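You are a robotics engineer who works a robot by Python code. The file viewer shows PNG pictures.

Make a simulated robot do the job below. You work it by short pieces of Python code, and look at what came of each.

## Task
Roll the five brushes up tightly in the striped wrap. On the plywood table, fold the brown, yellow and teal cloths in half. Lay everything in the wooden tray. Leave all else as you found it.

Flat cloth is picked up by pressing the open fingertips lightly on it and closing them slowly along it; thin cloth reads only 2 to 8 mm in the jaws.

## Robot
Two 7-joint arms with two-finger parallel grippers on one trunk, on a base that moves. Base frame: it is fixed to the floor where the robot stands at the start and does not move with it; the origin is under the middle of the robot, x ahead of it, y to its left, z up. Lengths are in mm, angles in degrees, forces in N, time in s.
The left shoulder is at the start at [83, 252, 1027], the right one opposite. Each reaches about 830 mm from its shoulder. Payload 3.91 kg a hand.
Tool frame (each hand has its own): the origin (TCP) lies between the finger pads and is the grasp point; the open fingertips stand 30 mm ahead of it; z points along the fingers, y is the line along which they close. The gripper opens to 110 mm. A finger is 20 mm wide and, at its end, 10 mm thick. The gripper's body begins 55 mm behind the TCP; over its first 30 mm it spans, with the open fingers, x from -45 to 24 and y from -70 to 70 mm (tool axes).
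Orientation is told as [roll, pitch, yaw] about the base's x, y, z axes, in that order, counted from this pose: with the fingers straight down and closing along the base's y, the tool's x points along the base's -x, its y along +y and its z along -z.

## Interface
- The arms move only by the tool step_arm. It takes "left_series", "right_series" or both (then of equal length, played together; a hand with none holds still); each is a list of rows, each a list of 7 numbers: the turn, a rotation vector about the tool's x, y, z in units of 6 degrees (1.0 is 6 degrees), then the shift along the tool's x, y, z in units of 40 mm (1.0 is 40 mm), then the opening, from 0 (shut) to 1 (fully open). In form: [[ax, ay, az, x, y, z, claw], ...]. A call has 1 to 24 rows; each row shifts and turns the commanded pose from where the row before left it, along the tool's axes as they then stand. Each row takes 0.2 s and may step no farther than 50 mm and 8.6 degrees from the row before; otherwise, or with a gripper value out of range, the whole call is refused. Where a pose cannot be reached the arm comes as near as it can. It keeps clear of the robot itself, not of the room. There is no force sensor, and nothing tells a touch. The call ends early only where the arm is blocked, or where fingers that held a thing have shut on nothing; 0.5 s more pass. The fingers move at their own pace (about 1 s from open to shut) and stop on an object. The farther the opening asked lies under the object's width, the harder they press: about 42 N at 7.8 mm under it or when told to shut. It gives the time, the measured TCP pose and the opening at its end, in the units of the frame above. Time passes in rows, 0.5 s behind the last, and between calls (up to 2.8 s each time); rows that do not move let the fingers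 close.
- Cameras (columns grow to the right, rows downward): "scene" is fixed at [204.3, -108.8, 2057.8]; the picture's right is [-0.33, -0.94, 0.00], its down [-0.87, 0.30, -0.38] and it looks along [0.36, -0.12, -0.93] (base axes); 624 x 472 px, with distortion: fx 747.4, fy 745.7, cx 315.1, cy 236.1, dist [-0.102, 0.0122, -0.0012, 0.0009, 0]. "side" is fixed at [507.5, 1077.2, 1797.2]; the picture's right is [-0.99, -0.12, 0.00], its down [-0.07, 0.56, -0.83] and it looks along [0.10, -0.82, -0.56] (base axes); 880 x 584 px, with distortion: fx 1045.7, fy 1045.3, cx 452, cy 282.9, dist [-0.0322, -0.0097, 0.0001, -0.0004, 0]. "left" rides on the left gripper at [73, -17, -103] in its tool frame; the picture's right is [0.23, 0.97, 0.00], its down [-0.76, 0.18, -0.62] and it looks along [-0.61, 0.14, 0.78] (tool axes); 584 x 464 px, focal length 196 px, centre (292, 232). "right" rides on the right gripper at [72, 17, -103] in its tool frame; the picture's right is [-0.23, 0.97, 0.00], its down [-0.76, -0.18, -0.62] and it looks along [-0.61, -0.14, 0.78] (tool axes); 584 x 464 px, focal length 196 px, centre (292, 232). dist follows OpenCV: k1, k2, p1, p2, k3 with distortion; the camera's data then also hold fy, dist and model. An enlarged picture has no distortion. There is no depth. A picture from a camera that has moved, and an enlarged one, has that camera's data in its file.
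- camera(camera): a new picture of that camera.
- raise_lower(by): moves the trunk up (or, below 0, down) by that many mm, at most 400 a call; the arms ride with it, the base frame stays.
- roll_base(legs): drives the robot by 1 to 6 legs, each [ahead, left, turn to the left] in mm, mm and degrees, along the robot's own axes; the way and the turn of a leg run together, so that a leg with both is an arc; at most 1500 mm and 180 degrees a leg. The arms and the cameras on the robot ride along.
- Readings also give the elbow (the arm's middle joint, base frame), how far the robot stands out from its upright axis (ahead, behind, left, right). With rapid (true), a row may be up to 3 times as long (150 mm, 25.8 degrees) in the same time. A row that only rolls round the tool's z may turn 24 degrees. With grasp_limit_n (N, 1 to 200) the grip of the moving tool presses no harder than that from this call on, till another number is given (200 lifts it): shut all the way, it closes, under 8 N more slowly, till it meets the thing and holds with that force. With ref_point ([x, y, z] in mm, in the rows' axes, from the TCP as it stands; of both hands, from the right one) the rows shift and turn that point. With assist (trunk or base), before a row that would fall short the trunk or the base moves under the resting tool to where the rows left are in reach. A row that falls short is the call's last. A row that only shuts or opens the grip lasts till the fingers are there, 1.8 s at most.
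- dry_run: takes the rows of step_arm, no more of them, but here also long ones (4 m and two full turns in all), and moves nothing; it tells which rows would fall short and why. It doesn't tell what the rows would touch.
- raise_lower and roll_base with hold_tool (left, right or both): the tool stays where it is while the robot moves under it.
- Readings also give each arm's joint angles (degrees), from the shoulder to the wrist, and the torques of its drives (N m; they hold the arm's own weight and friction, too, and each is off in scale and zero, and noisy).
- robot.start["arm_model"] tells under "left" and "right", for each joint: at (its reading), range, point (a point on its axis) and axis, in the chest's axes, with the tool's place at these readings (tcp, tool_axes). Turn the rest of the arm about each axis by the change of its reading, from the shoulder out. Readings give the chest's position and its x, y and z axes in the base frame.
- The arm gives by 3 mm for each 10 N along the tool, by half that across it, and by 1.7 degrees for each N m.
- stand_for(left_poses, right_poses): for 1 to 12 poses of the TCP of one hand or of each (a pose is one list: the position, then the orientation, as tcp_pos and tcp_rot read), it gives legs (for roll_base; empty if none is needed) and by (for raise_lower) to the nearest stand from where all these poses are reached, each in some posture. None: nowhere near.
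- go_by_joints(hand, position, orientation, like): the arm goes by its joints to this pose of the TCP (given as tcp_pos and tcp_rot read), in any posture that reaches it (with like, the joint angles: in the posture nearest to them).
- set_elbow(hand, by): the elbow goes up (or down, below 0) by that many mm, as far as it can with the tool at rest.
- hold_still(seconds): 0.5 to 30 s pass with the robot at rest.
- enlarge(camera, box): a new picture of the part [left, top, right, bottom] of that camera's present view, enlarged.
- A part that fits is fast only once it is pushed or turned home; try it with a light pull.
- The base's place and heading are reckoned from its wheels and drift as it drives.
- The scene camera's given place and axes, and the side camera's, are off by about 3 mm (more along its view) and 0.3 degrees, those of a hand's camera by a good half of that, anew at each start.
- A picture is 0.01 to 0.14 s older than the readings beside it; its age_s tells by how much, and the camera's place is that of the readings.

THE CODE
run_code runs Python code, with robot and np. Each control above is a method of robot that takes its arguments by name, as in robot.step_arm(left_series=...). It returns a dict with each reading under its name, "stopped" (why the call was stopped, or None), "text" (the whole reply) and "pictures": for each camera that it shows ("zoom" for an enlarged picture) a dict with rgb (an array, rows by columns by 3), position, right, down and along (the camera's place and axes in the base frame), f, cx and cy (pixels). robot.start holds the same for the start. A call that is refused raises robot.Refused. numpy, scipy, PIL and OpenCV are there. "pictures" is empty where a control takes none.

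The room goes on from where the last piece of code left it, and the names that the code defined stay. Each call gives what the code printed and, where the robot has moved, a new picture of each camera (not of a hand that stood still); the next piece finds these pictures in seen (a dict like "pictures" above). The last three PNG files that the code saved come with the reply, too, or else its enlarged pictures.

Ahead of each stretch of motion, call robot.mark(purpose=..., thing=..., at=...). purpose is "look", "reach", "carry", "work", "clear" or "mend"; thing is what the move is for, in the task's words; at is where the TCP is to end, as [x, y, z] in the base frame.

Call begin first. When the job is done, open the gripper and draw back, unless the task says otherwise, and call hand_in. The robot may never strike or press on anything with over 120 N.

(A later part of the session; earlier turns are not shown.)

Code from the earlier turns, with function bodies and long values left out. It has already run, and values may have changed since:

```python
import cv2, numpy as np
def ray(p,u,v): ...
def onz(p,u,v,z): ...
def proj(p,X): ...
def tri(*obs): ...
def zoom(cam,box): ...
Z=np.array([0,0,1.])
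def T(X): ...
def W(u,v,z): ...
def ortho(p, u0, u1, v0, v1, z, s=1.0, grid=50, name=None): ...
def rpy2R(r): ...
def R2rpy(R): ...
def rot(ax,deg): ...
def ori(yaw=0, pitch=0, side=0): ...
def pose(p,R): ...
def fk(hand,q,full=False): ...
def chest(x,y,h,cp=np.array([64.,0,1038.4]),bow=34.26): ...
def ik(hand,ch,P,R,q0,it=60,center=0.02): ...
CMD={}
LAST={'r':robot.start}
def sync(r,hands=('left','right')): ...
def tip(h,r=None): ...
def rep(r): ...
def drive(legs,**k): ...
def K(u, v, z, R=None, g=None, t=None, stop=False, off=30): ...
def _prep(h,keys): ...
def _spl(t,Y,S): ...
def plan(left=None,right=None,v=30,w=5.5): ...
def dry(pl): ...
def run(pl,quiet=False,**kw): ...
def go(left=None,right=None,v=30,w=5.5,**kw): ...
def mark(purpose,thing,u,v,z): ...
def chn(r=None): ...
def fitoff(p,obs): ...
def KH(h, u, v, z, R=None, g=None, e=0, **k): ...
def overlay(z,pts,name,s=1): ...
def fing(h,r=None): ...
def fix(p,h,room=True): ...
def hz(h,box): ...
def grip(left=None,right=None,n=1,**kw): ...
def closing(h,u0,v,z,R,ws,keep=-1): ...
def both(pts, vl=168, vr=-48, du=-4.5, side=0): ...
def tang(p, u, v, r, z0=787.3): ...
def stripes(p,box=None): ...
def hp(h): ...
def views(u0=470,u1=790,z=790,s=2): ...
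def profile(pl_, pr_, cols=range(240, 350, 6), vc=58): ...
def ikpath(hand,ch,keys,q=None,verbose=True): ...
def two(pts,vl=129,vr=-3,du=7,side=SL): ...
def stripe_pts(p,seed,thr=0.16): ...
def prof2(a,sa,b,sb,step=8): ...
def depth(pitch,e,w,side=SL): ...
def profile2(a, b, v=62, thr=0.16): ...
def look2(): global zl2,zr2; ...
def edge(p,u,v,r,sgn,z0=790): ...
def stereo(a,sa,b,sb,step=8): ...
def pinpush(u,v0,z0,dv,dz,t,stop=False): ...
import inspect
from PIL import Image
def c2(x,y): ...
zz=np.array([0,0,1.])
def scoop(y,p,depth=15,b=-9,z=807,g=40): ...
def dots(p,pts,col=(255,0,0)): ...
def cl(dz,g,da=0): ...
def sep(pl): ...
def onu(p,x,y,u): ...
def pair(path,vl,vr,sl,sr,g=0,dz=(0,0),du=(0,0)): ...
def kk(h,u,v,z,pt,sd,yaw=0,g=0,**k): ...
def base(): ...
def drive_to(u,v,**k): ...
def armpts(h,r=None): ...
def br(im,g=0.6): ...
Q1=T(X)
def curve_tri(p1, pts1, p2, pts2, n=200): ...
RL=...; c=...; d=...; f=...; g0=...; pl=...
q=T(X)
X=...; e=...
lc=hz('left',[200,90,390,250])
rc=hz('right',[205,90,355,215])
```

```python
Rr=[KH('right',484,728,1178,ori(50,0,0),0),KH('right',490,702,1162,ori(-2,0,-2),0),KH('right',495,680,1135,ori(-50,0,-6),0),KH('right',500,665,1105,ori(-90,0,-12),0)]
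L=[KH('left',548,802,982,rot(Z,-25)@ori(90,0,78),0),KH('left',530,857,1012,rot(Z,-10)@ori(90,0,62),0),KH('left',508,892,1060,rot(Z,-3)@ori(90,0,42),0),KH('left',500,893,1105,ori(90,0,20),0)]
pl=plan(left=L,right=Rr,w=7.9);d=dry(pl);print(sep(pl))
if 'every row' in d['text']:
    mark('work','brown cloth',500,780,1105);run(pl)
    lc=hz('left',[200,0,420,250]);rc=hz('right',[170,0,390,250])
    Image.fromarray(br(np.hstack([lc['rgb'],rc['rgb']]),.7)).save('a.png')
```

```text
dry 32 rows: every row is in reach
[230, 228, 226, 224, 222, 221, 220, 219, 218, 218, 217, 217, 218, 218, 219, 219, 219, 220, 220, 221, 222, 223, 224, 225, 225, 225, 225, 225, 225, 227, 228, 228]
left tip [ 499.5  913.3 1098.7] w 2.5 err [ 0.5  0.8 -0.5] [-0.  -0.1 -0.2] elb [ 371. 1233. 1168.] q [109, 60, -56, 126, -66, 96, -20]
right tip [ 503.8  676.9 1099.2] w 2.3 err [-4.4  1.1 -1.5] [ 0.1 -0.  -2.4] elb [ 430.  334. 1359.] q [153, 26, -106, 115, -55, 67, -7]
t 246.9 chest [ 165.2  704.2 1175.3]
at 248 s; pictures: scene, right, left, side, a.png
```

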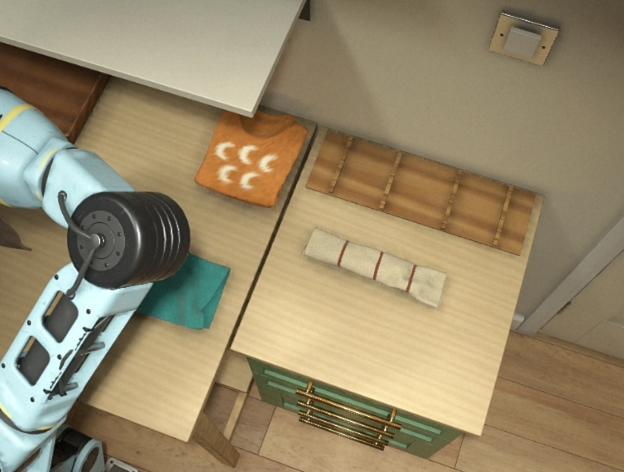

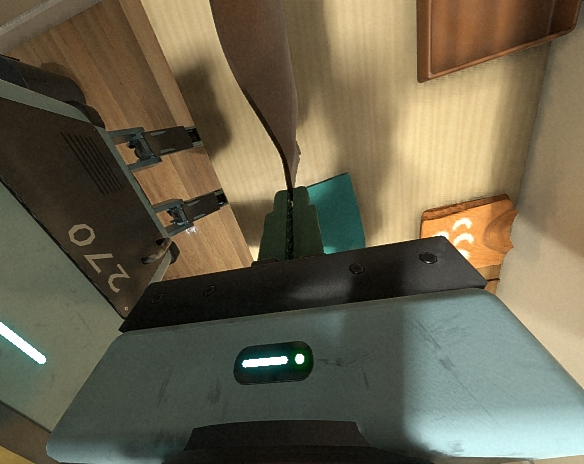

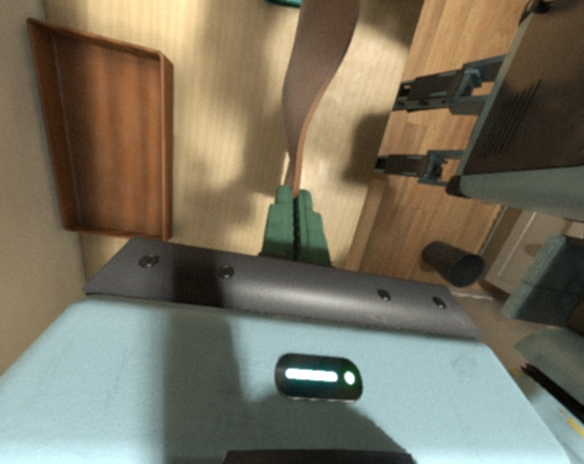

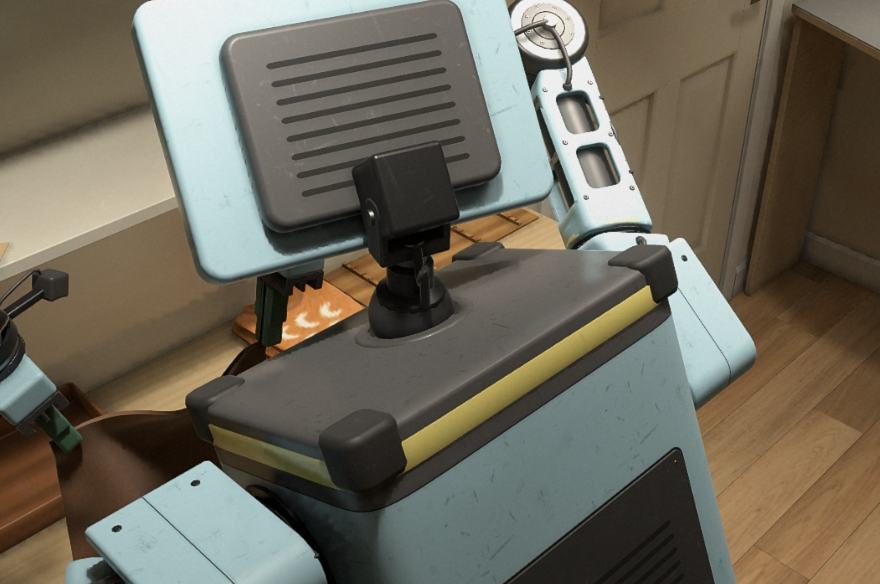

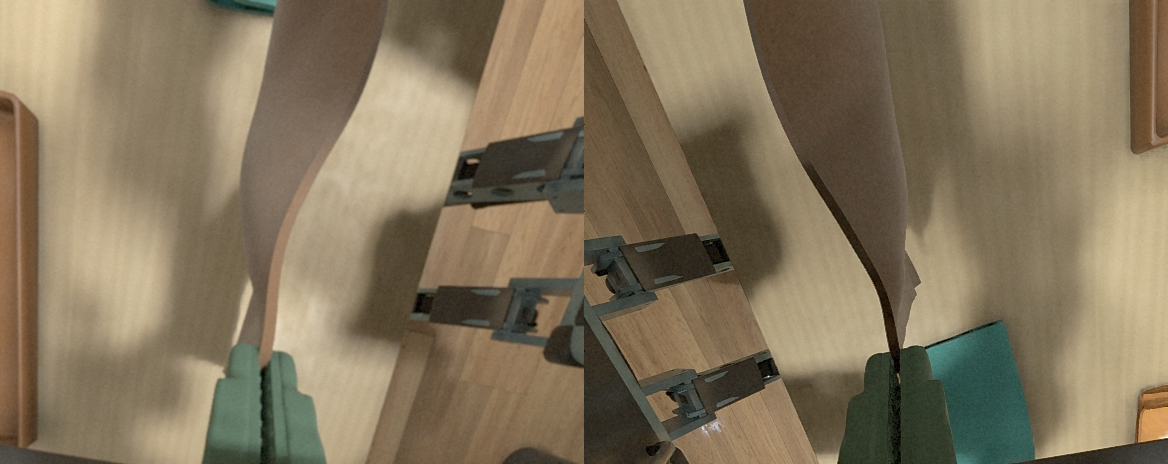

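```python
sync(LAST['r'],['right']);CMD['right'][2]=0
se=zoom('scene',[0,180,80,270]);rd=hz('right',[255,100,345,200]);ld=hz('left',[240,110,340,210])
Image.fromarray(br(se['rgb'])).save('a.png');Image.fromarray(br(np.hstack([ld['rgb'],rd['rgb']]),.6)).save('b.png')
sf=zoom('side',[20,320,300,584]);Image.fromarray(br(sf['rgb'],.6)).save('c.png')
l=hp('left');print('tray',[T(onz(l,x,y,825)).round() for x,y in ((28,20),(164,53),(164,238),(63,231))])
```

```text
tray [array([936., 743., 825.]), array([736., 736., 825.]), array([ 732., 1076.,  825.]), array([ 933., 1098.,  825.])]
at 248 s; pictures: a.png, b.png, c.png
```

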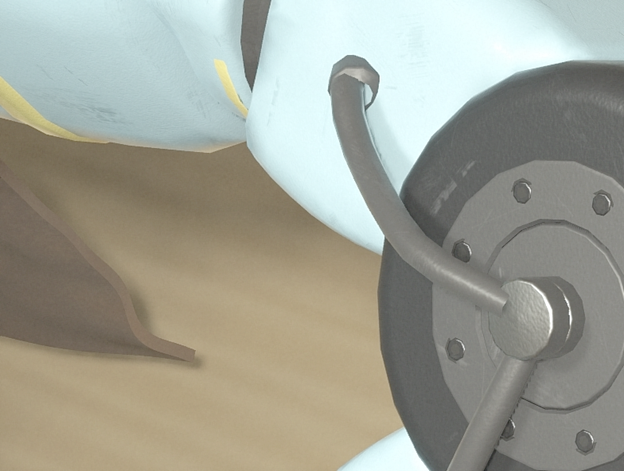

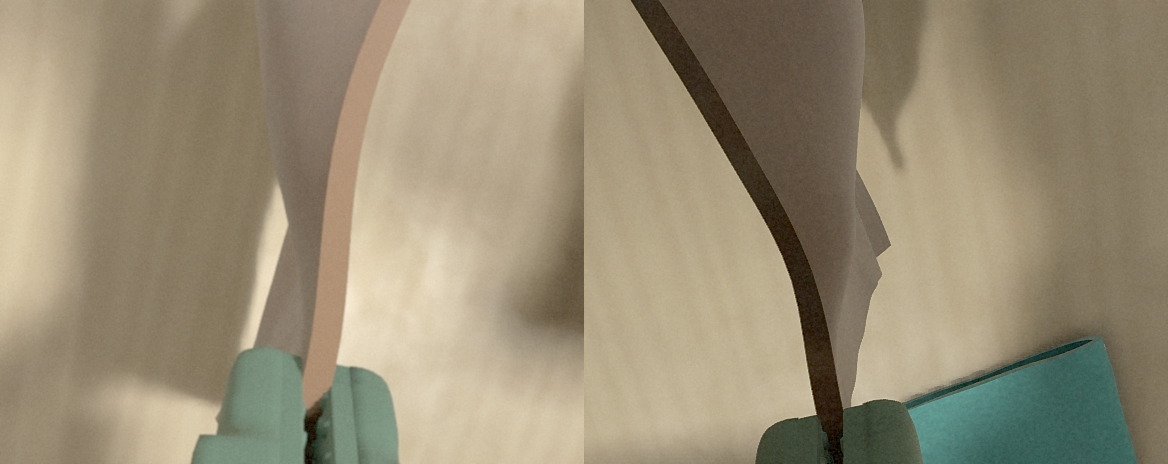

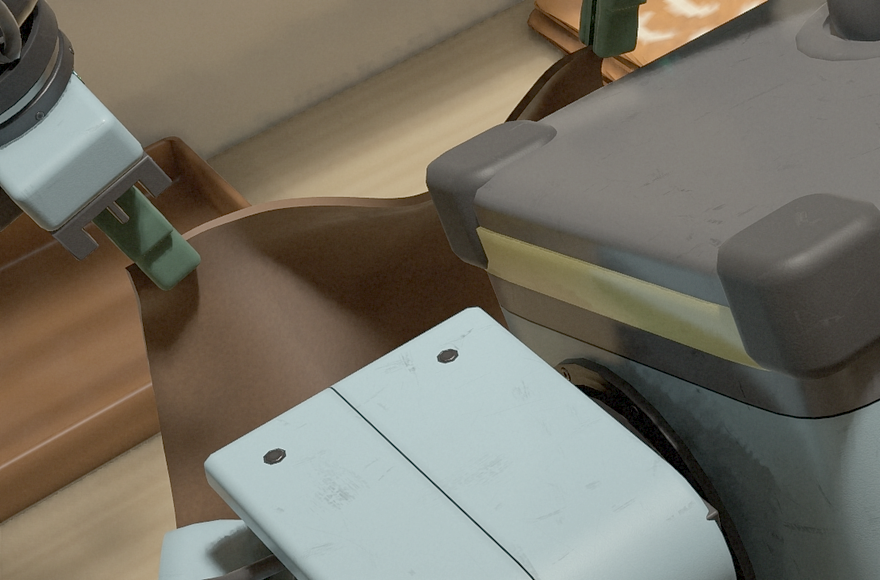

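```python
pl=plan(**pair([(496,1078,0),(516,1048,0),(565,995,4),(622,935,10),(670,878,12)],899,665,20,10,dz=(-10,0)),v=20)
d=dry(pl)
if 'every row' in d['text']:
    mark('work','brown cloth',670,782,878);run(pl)
    lz=hz('left',[200,0,460,250]);rz=hz('right',[130,0,390,250])
    Image.fromarray(br(np.hstack([lz['rgb'],rz['rgb']]),.7)).save('a.png')
    Image.fromarray(br(np.hstack([ortho(lz,460,720,760,960,790,2.2),ortho(rz,460,720,600,800,790,2.2)]),.7)).save('b.png')
```

```text
dry 16 rows: every row is in reach
left tip [668.8 919.6 861.8] w 2.5 err [-0.2  1.2 -0.4] [-0.2  0.1  0.2] elb [ 392. 1197. 1067.] q [86, 51, -70, 101, -101, 68, -47]
right tip [677.4 675.4 874.4] w 2.3 err [-0.6 -0.5  0.7] [0.2 0.1 0.2] elb [ 506.  394. 1230.] q [128, 14, -124, 91, -85, 47, -17]
t 251.8 chest [ 165.2  704.3 1175. ]
at 252 s; pictures: scene, right, left, side, a.png, b.png
```

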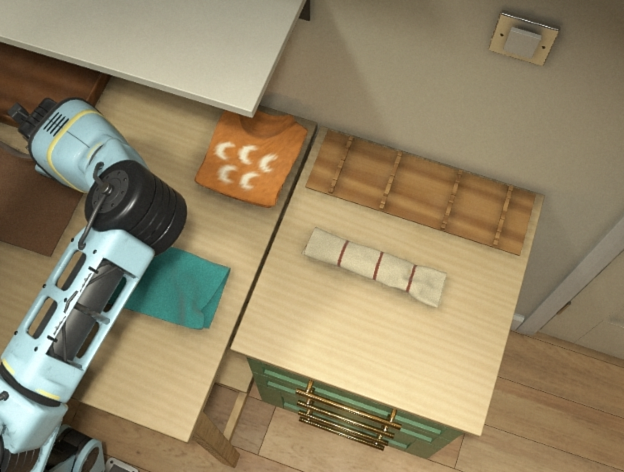

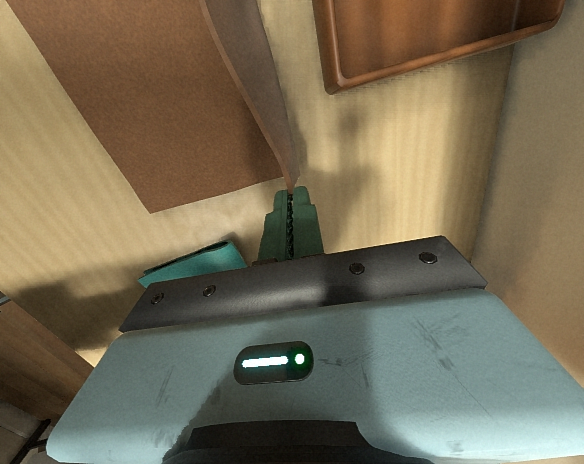

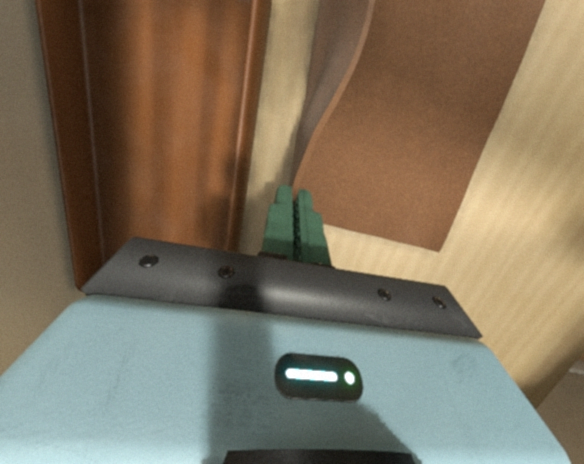

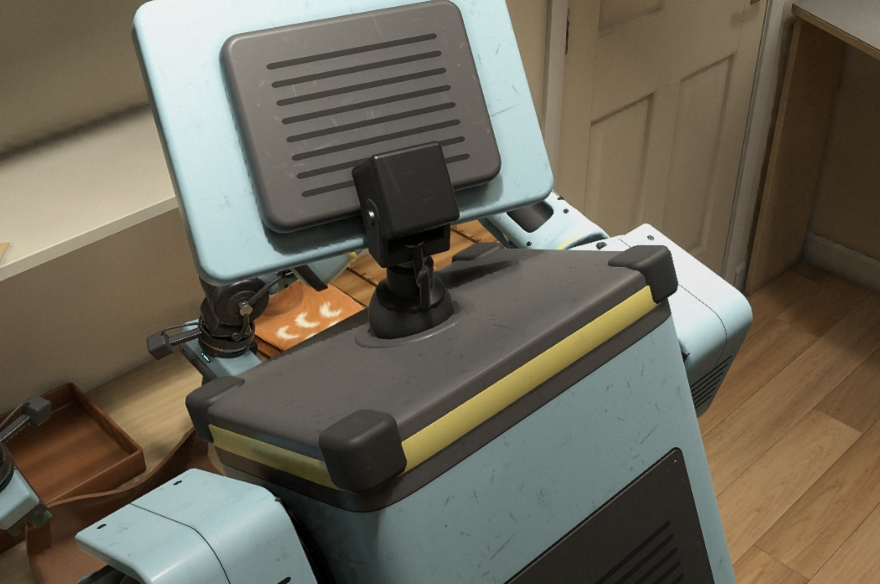

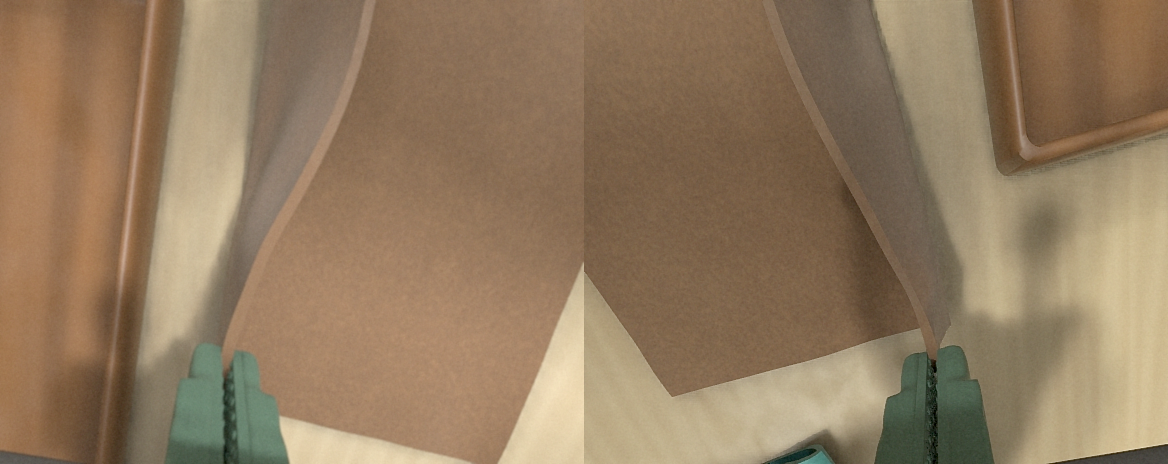

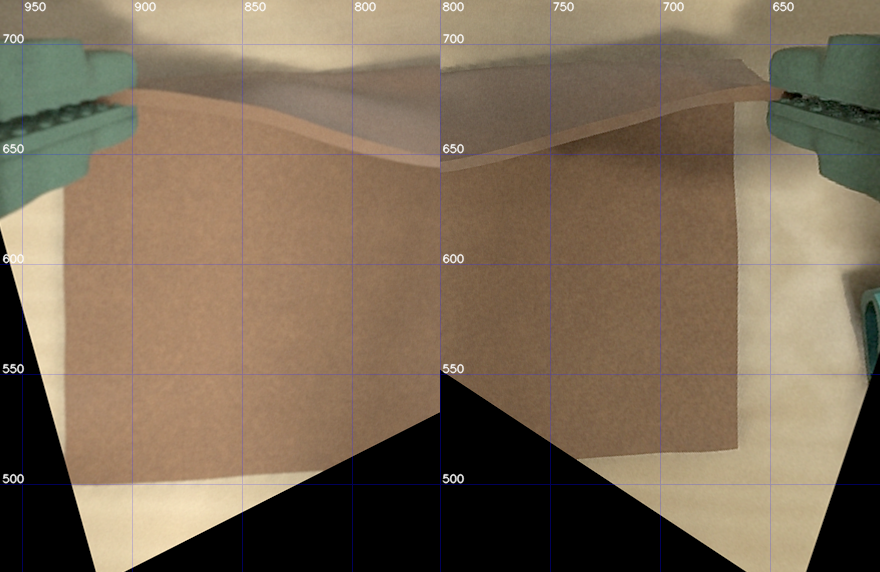

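```python
L=[kk('left',612,905,885,22,18,2),kk('left',548,907,852,33,16,3),kk('left',512,908,806,40,15,3)]
Rr=[kk('right',618,664,892,22,10,2),kk('right',556,664,857,33,10,3),kk('right',523,664,803,42,10,3)]
pl=plan(left=L,right=Rr,v=20);d=dry(pl);print(sep(pl))
if 'every row' in d['text']:
    mark('work','brown cloth',517,786,805);run(pl)
    lz=hz('left',[180,0,420,250]);rz=hz('right',[170,0,410,250])
    Image.fromarray(br(np.hstack([lz['rgb'],rz['rgb']]),.7)).save('a.png')
    Image.fromarray(br(np.hstack([ortho(lz,460,680,760,960,793,2.2),ortho(rz,460,680,620,800,793,2.2)]),.7)).save('b.png')
```

```text
dry 10 rows: every row is in reach
[236, 239, 241, 242, 243, 243, 243, 244, 244, 244]
left tip [510.2 927.5 799.4] w 2.5 err [-0.8  0.  -0.8] [-0.1 -0.1 -0.1] elb [ 123. 1154.  904.] q [5, 38, -15, 140, -164, 65, -53]
right tip [530.4 675.4 800. ] w 2.3 err [-0.7  0.5  1.2] [ 0.1 -0.2  0. ] elb [ 514.  415. 1143.] q [113, 10, -134, 127, -162, 77, 47]
t 255.2 chest [ 165.   704.3 1174.9]
at 255 s; pictures: scene, right, left, side, a.png, b.png
```

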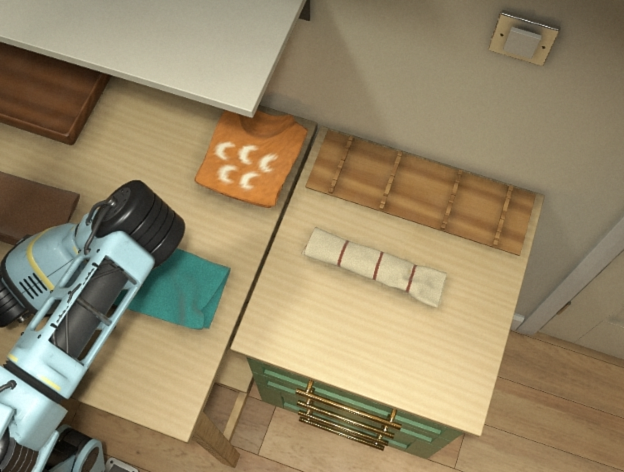

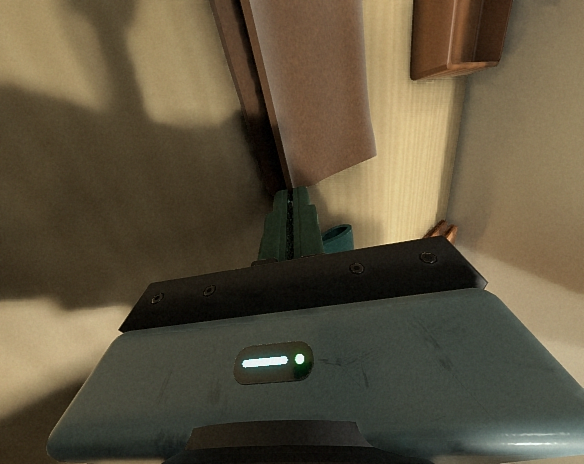

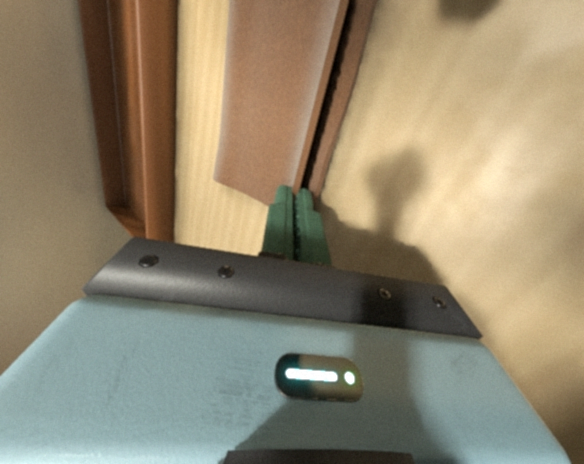

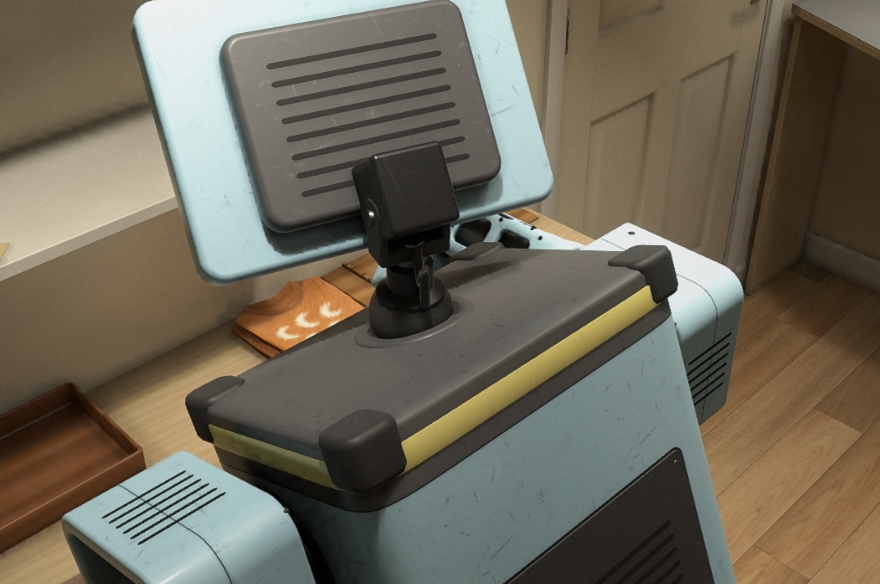

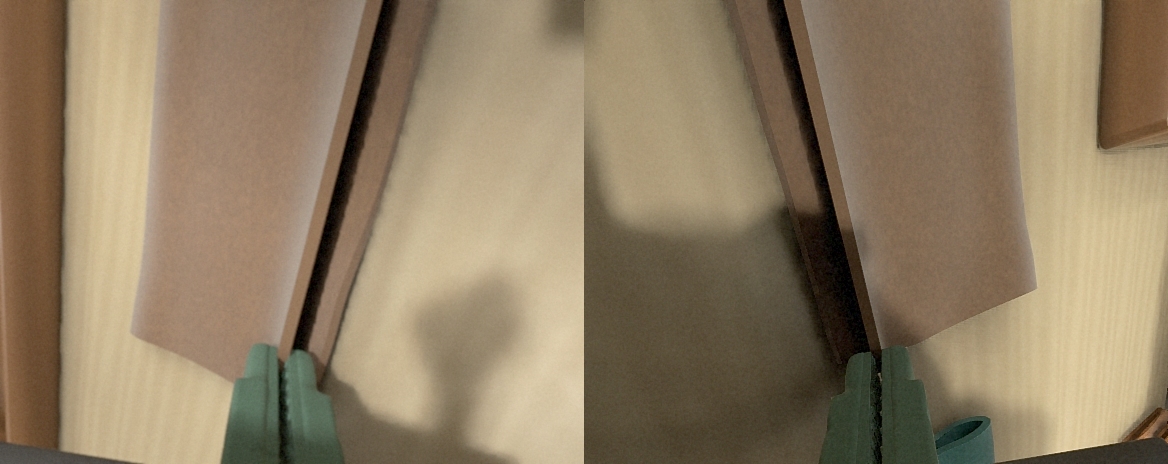

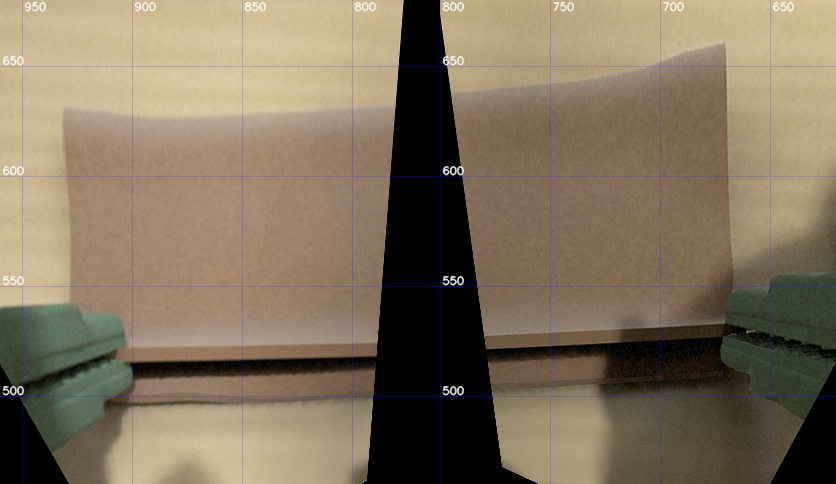

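```python
L=[kk('left',508,908,804,37,15,3,0,t=1),kk('left',508,908,805,37,15,3,15,t=2,stop=True),kk('left',492,913,822,31,15,3,18,t=2),kk('left',500,925,900,12,12,2,34)]
Rr=[kk('right',519,664,801,40,10,3,0,t=1),kk('right',519,664,802,40,10,3,13,t=2,stop=True),kk('right',504,657,820,33,10,3,18,t=2),kk('right',505,645,900,12,10,2,34)]
pl=plan(left=L,right=Rr,v=22);d=dry(pl)
if 'every row' in d['text']:
    mark('clear','brown cloth',502,785,900);run(pl)
    lz=hz('left',[130,0,400,220]);rz=hz('right',[190,0,460,220])
    Image.fromarray(br(np.hstack([ortho(lz,460,680,760,960,793,2.2),ortho(rz,460,680,620,800,793,2.2)]),.7)).save('b.png')
```

```text
dry 9 rows: every row is in reach
left tip [498.1 944.9 894. ] w 34.0 err [-0.9  0.5 -0.2] [-0.3  0.1  0.1] elb [ 278. 1194.  952.] q [40, 47, -18, 140, -120, 105, -35]
right tip [512.6 656.  895.6] w 33.8 err [-0.5  0.2 -0.1] [ 0.  -0.2  0.1] elb [ 486.  355. 1271.] q [136, 21, -124, 128, -106, 50, 18]
t 258.0 chest [ 164.9  704.2 1175.4]
at 258 s; pictures: scene, right, left, side, b.png
```

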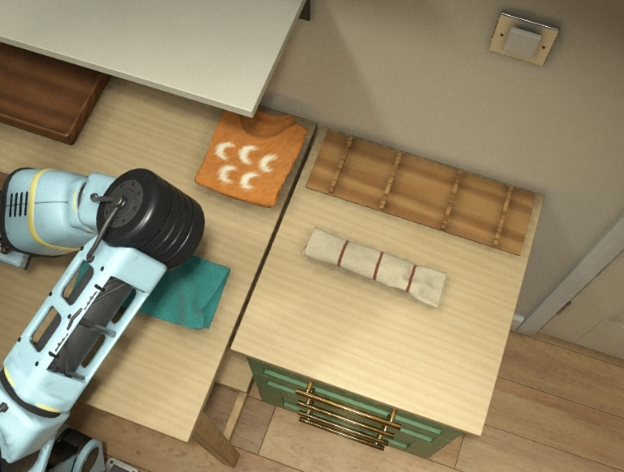

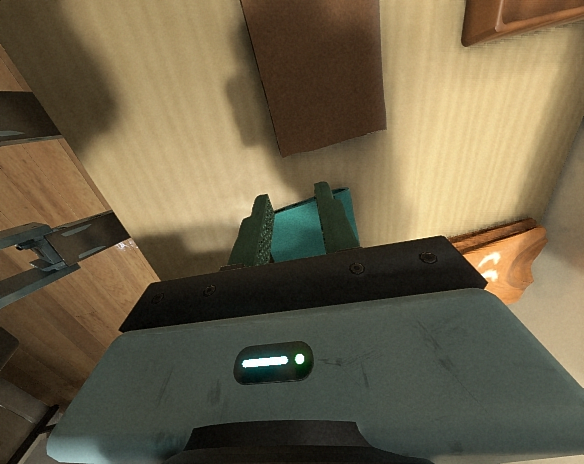

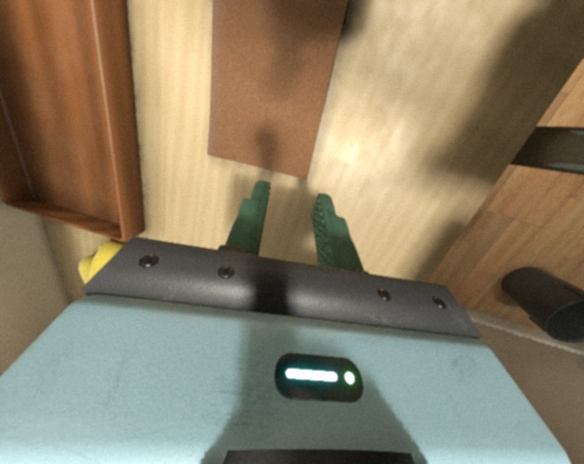

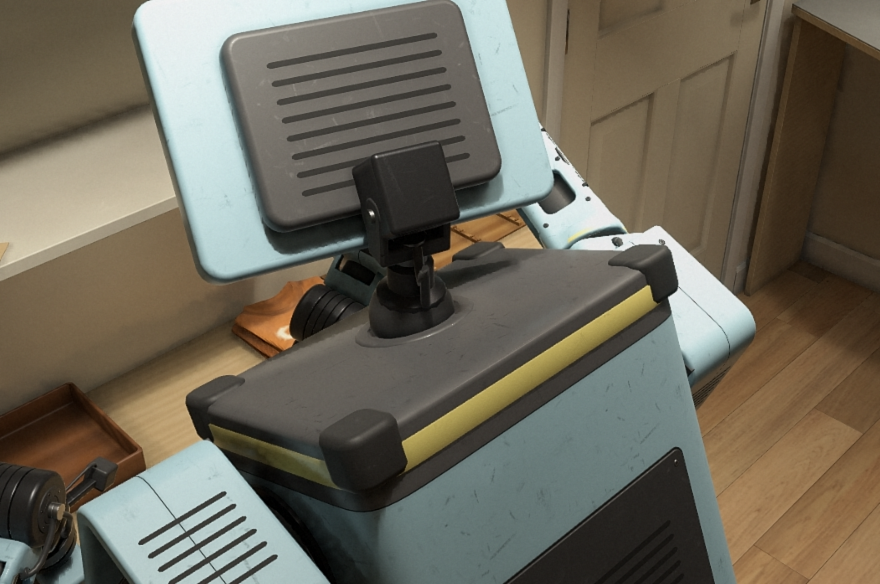

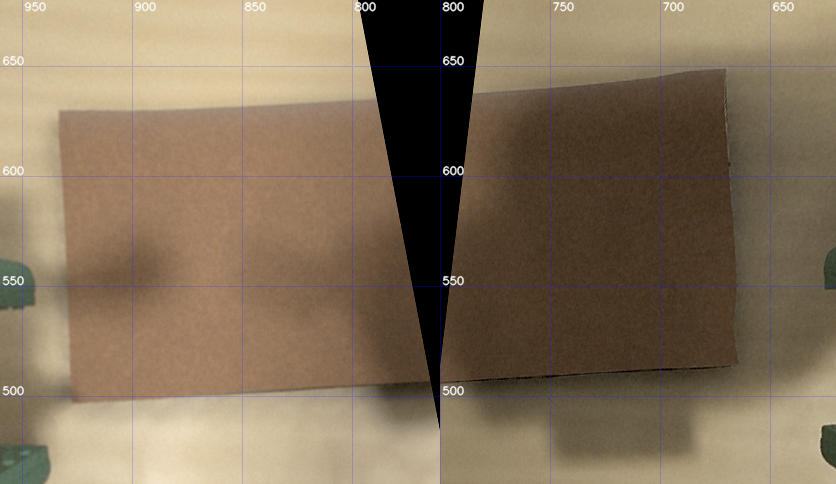

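```python
l=hp('left')
print('yellow',[T(onz(l,x,y,800)).round() for x,y in ((80,265),(120,243),(85,283))])
print('bin foot',[T(onz(l,x,y,0)).round() for x,y in ((502,280),(515,268),(512,295))],'bin top',[T(onz(l,x,y,300)).round() for x,y in ((550,305),(583,335))])
print('tray',[T(onz(l,x,y,825)).round() for x,y in ((0,203),(122,243),(108,120))])
a=hz('left',[420,200,584,360]);b=hz('left',[0,170,160,310])
Image.fromarray(br(np.hstack([b['rgb'],a['rgb']]),.7)).save('a.png')
for v in (1100,1200,1300):
    P=lambda u,vv: [float(x) for x in list(W(u,vv,830))+list(R2rpy(ori(-90,10,0)))] if 'R2rpy' in globals() else None
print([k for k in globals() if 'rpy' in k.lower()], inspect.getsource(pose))
```

```text
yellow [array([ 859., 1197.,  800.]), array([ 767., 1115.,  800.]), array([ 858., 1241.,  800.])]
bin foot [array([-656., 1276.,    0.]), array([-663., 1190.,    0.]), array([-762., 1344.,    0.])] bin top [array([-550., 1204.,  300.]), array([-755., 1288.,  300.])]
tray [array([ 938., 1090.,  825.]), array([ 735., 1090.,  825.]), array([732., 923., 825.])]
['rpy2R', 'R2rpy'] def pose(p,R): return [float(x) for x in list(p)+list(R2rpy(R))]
at 258 s; pictures: a.png
```

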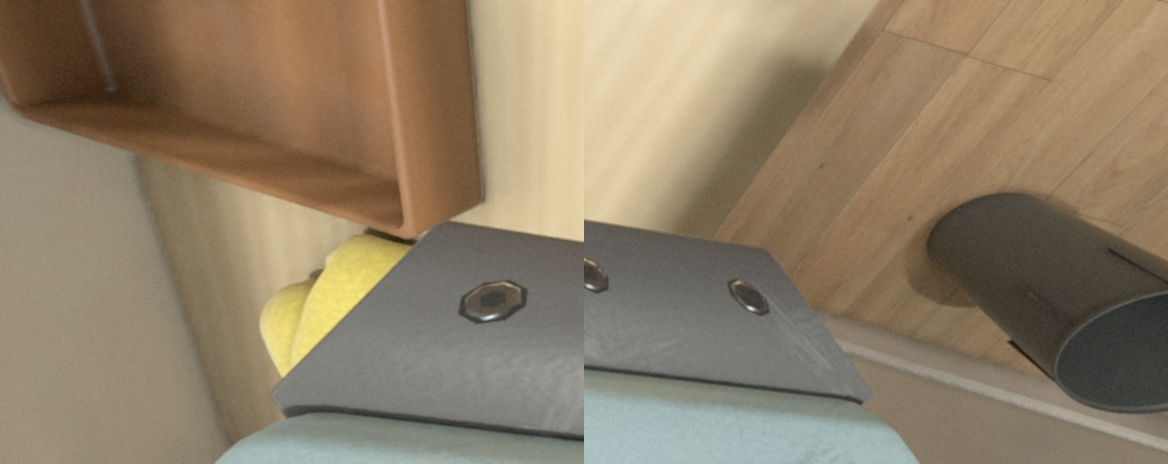

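```python
print([T(onz(a,x,y,0)).round() for x,y in ((232,312),(330,340),(430,372),(500,395))])
print([T(onz(a,x,y,80)).round() for x,y in ((262,345),(400,385),(584,448))])
for v in (1000,1100,1200,1300):
    r=robot.stand_for(left_poses=[pose(W(800,v+230,830),ori(90,15,0))],right_poses=[pose(W(780,v-100,830),ori(-90,15,0))]);print(v,r['text'][:200])
```

```text
[array([-593., 1520.,    0.]), array([-794., 1513.,    0.]), array([-1002.,  1513.,     0.]), array([-1147.,  1515.,     0.])]
[array([-602., 1522.,   80.]), array([-868., 1513.,   80.]), array([-1231.,  1523.,    80.])]
1000 legs: [[150.0, 225.0, 0.0]]
by: 0.0
1100 legs: [[150.0, 300.0, 0.0]]
by: 0.0
1200 legs: [[150.0, 375.0, 0.0]]
by: 0.0
1300 legs: [[150.0, 450.0, 0.0]]
by: 0.0
at 258 s; pictures: scene, side
```

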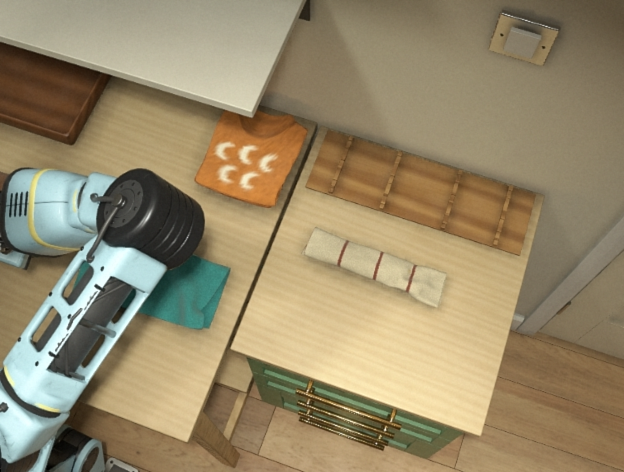

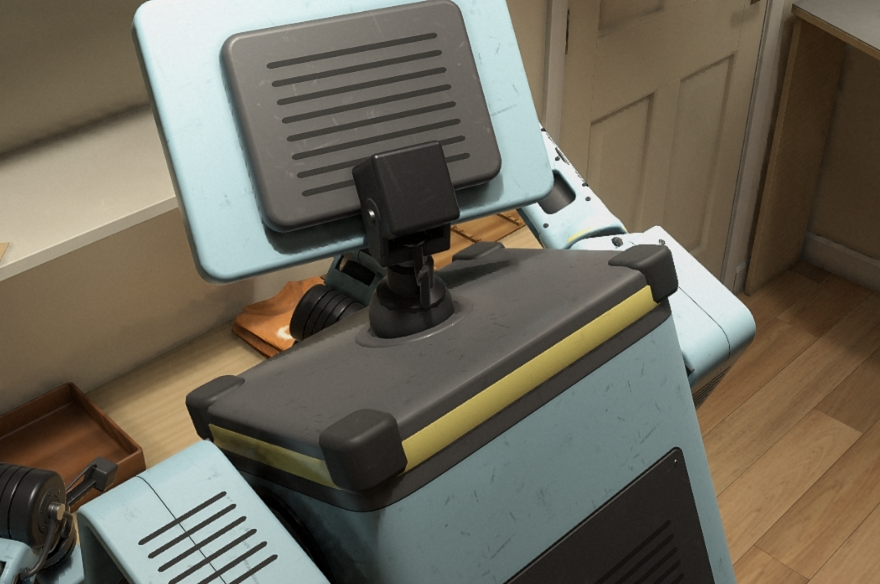

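```python
mark('reach','yellow cloth',660,1250,925)
r=drive_to(135,855);print(r['stopped'])
pl=plan(left=[KH('left',570,1170,930,ori(90,18,4),38),KH('left',660,1250,925,ori(90,22,-3),42)])
d=dry(pl)
if 'every row' in d['text']:
    run(pl);print(armpts('left'))
```

```text
left tip [ 508.7 1096.2  894.2] w 34.0 err [0. 0. 0.] [0. 0. 0.] elb [ 288. 1345.  952.] q [40, 47, -18, 140, -120, 105, -35]
right tip [522.1 806.3 895.8] w 33.8 err [0. 0. 0.] [0. 0. 0.] elb [ 495.  505. 1271.] q [136, 21, -124, 128, -106, 51, 18]
t 260.3 chest [ 174.4  855.4 1175.5]
base [134.1 851.8   0. ] -39.0 [430.0, 280.0, 570.0, 420.0]
None
dry 8 rows: every row is in reach
left tip [ 659.2 1269.5  918.8] w 43.0 err [ 0.2 -0.1 -0.4] [ 0.1  0.  -0. ] elb [ 312. 1386. 1028.] q [56, 59, -23, 110, -125, 92, -61]
right tip [522.  806.3 895.8] w 33.8 err [-0.1 -0.1  0. ] [-0.   0.   0.1] elb [ 495.  506. 1271.] q [136, 21, -124, 128, -106, 51, 18]
t 262.4 chest [ 174.2  855.2 1175.6]
[[193.0, 1037.0, 1168.0], [193.0, 1107.0, 1168.0], [220.0, 1193.0, 1124.0], [312.0, 1387.0, 1029.0], [409.0, 1360.0, 1052.0], [576.0, 1258.0, 1123.0], [597.0, 1261.0, 1072.0]]
at 262 s; pictures: scene, right, left, side
```

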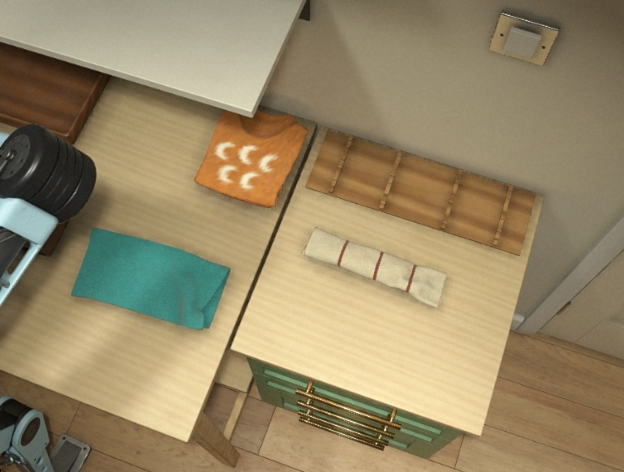

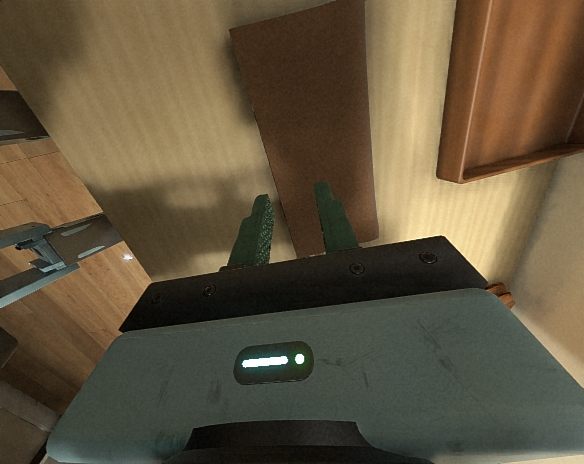

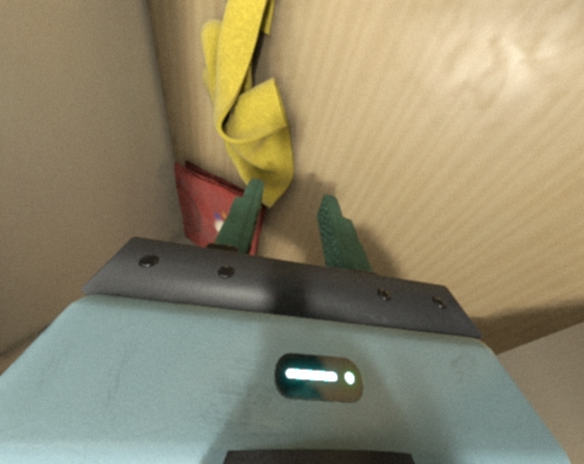

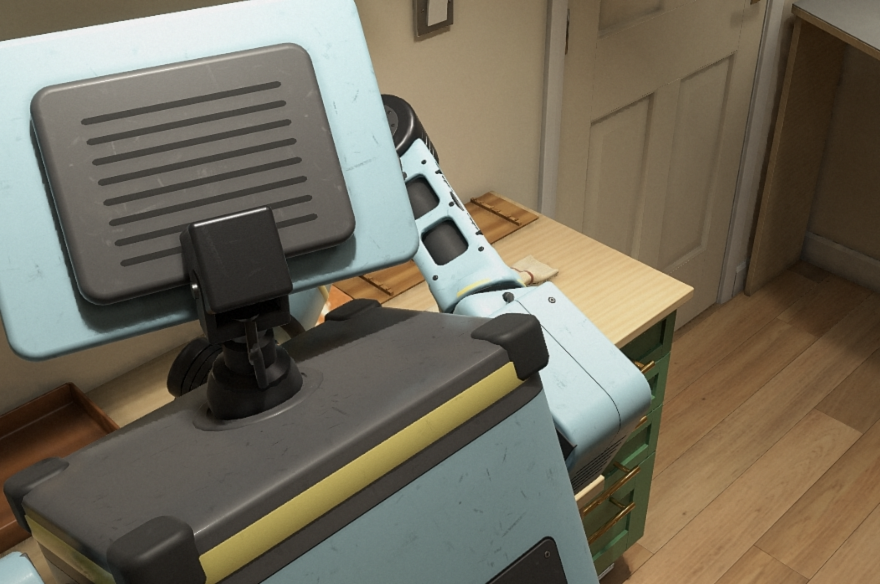

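```python
y1=hz('left',[130,0,380,215]);y1a=hz('left',[190,60,330,215]);y1b=hz('left',[170,0,310,112]);y1f=hp('left')
Image.fromarray(y1['rgb']).save('a.png');Image.fromarray(np.hstack([y1a['rgb'],y1b['rgb']])).save('b.png')
Image.fromarray(ortho(y1f,650,960,1080,1520,800,2)).save('c.png')
rr=hp('right');print('brown by right',[T(onz(rr,x,y,794)).round() for x,y in ((230,30),(378,238))],'tray',T(onz(rr,461,181,825)).round())
```

```text
brown by right [array([500., 933., 794.]), array([648., 666., 794.])] tray [745. 741. 825.]
at 262 s; pictures: a.png, b.png, c.png
```

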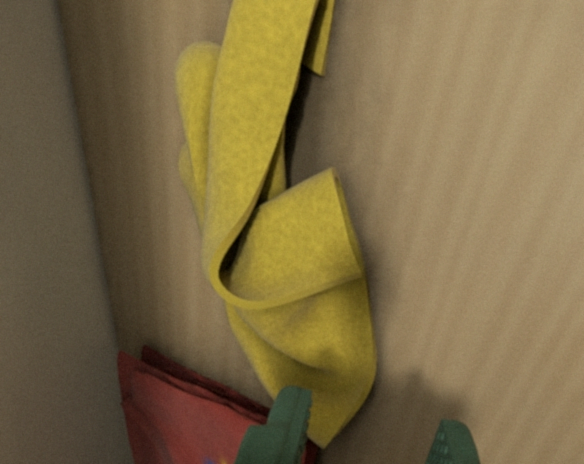

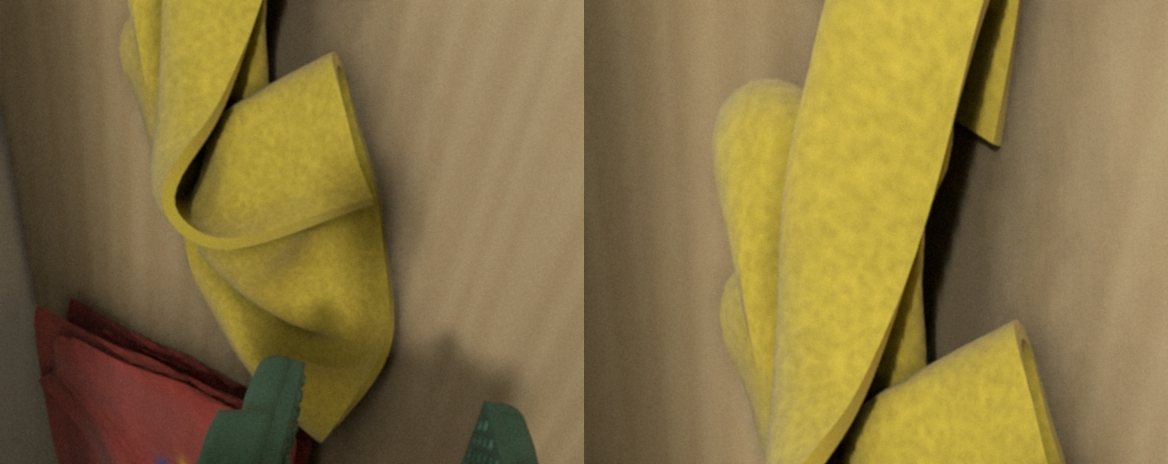

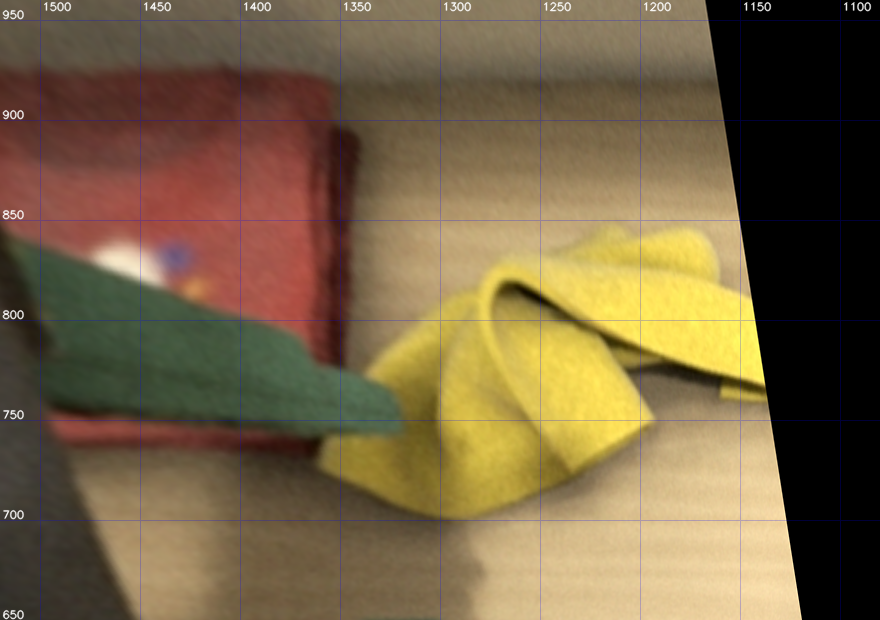

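```python
RW=rot(Z,-28)@ori(-90,0,-68)
print(T(RW[:,2]))
pl=plan(right=[KH('right',560,860,935,rot(Z,-14)@ori(-90,6,-38),42),KH('right',600,930,940,RW,50)],w=7.5);d=dry(pl)
if 'every row' in d['text']:
    mark('reach','yellow cloth',600,930,940);run(pl)
    y2=hz('right',[220,40,400,180]);Image.fromarray(y2['rgb']).save('a.png')
```

```text
[ 0.4  0.8 -0.4]
dry 11 rows: every row is in reach
left tip [ 658.9 1269.5  919.6] w 43.0 err [-0.1 -0.1  0.4] [ 0.1 -0.1 -0. ] elb [ 313. 1387. 1028.] q [56, 59, -23, 111, -125, 92, -61]
right tip [607.9 941.  936.1] w 49.0 err [-0.1  0.2  0.4] [-0.  -0.1 -0.1] elb [ 457.  456. 1026.] q [85, 31, -86, 117, -159, 32, 47]
t 265.1 chest [ 174.5  855.2 1175.2]
at 265 s; pictures: scene, right, side, a.png
```

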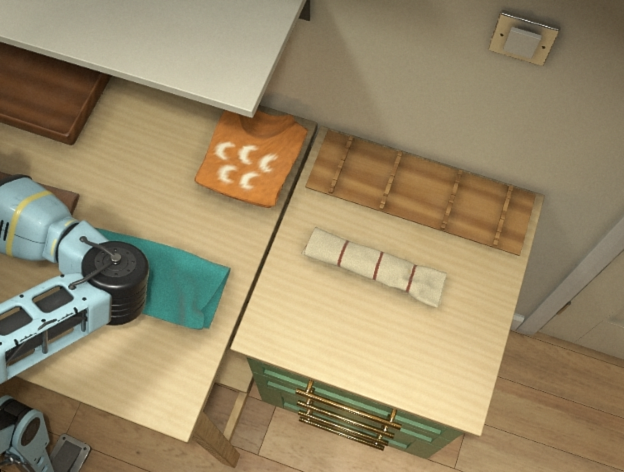

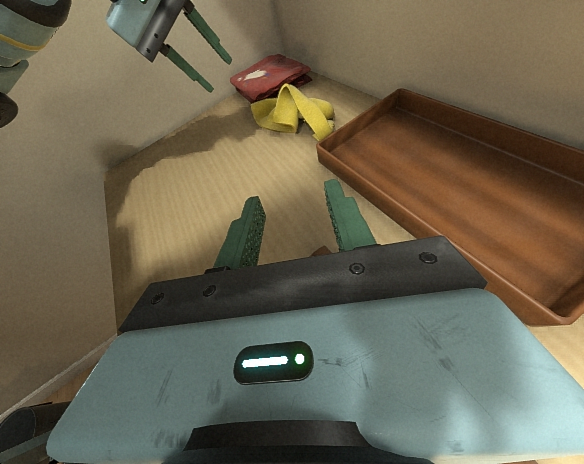

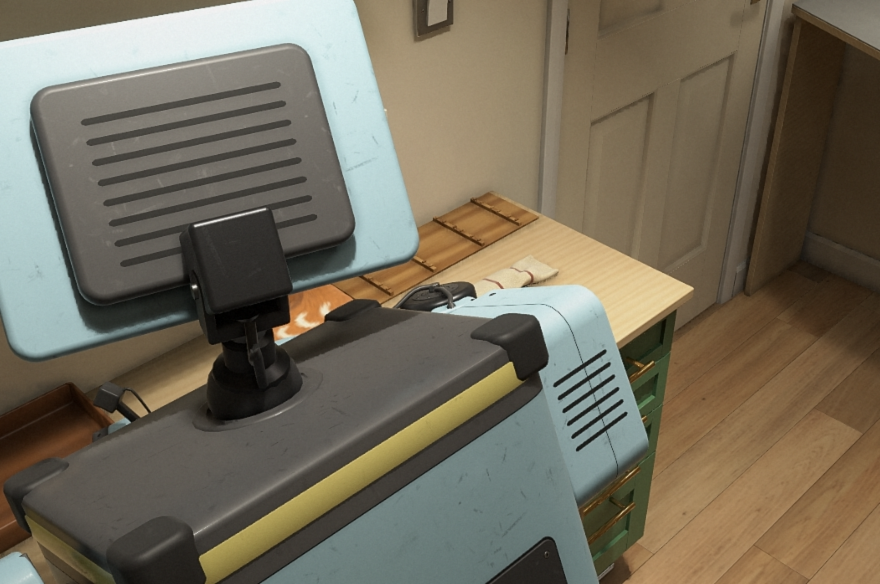

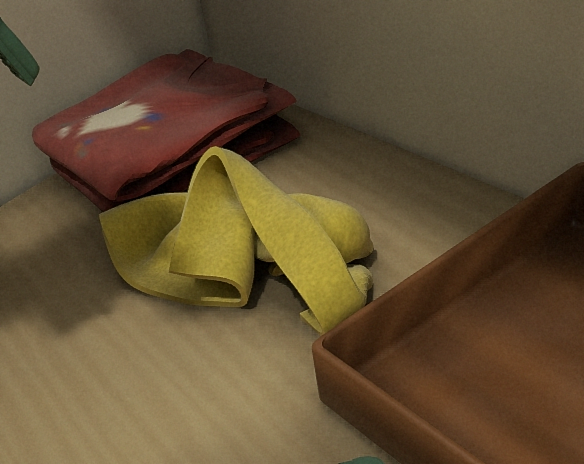

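```python
y3=hz('right',[243,78,340,150]);Image.fromarray(br(y3['rgb'],.75)).resize((1168,928),Image.BICUBIC).save('a.png')
for n,o in dict(Y1=[(y2,100,214),(y1a,320,441)],Y2=[(y2,170,272),(y1a,373,203)],fold=[(y2,243,292),(y1a,338,55)],loop=[(y2,215,149),(y1a,168,195)],Y4=[(y2,300,314),(y1b,415,147)]).items():
    X,e=tri(*o);print(n,T(X).round(1),e);globals()['P_'+n]=T(X)
```

```text
Y1 [ 717.5 1347.8  816.3] [2.1, 2.1]
Y2 [ 713.8 1231.4  819.6] [0.9, 0.9]
fold [ 743.2 1192.2  806.6] [0.6, 0.6]
loop [ 768.4 1239.   867.5] [1.6, 1.6]
Y4 [ 763.2 1160.2  793.9] [0.3, 0.3]
at 265 s; pictures: a.png
```

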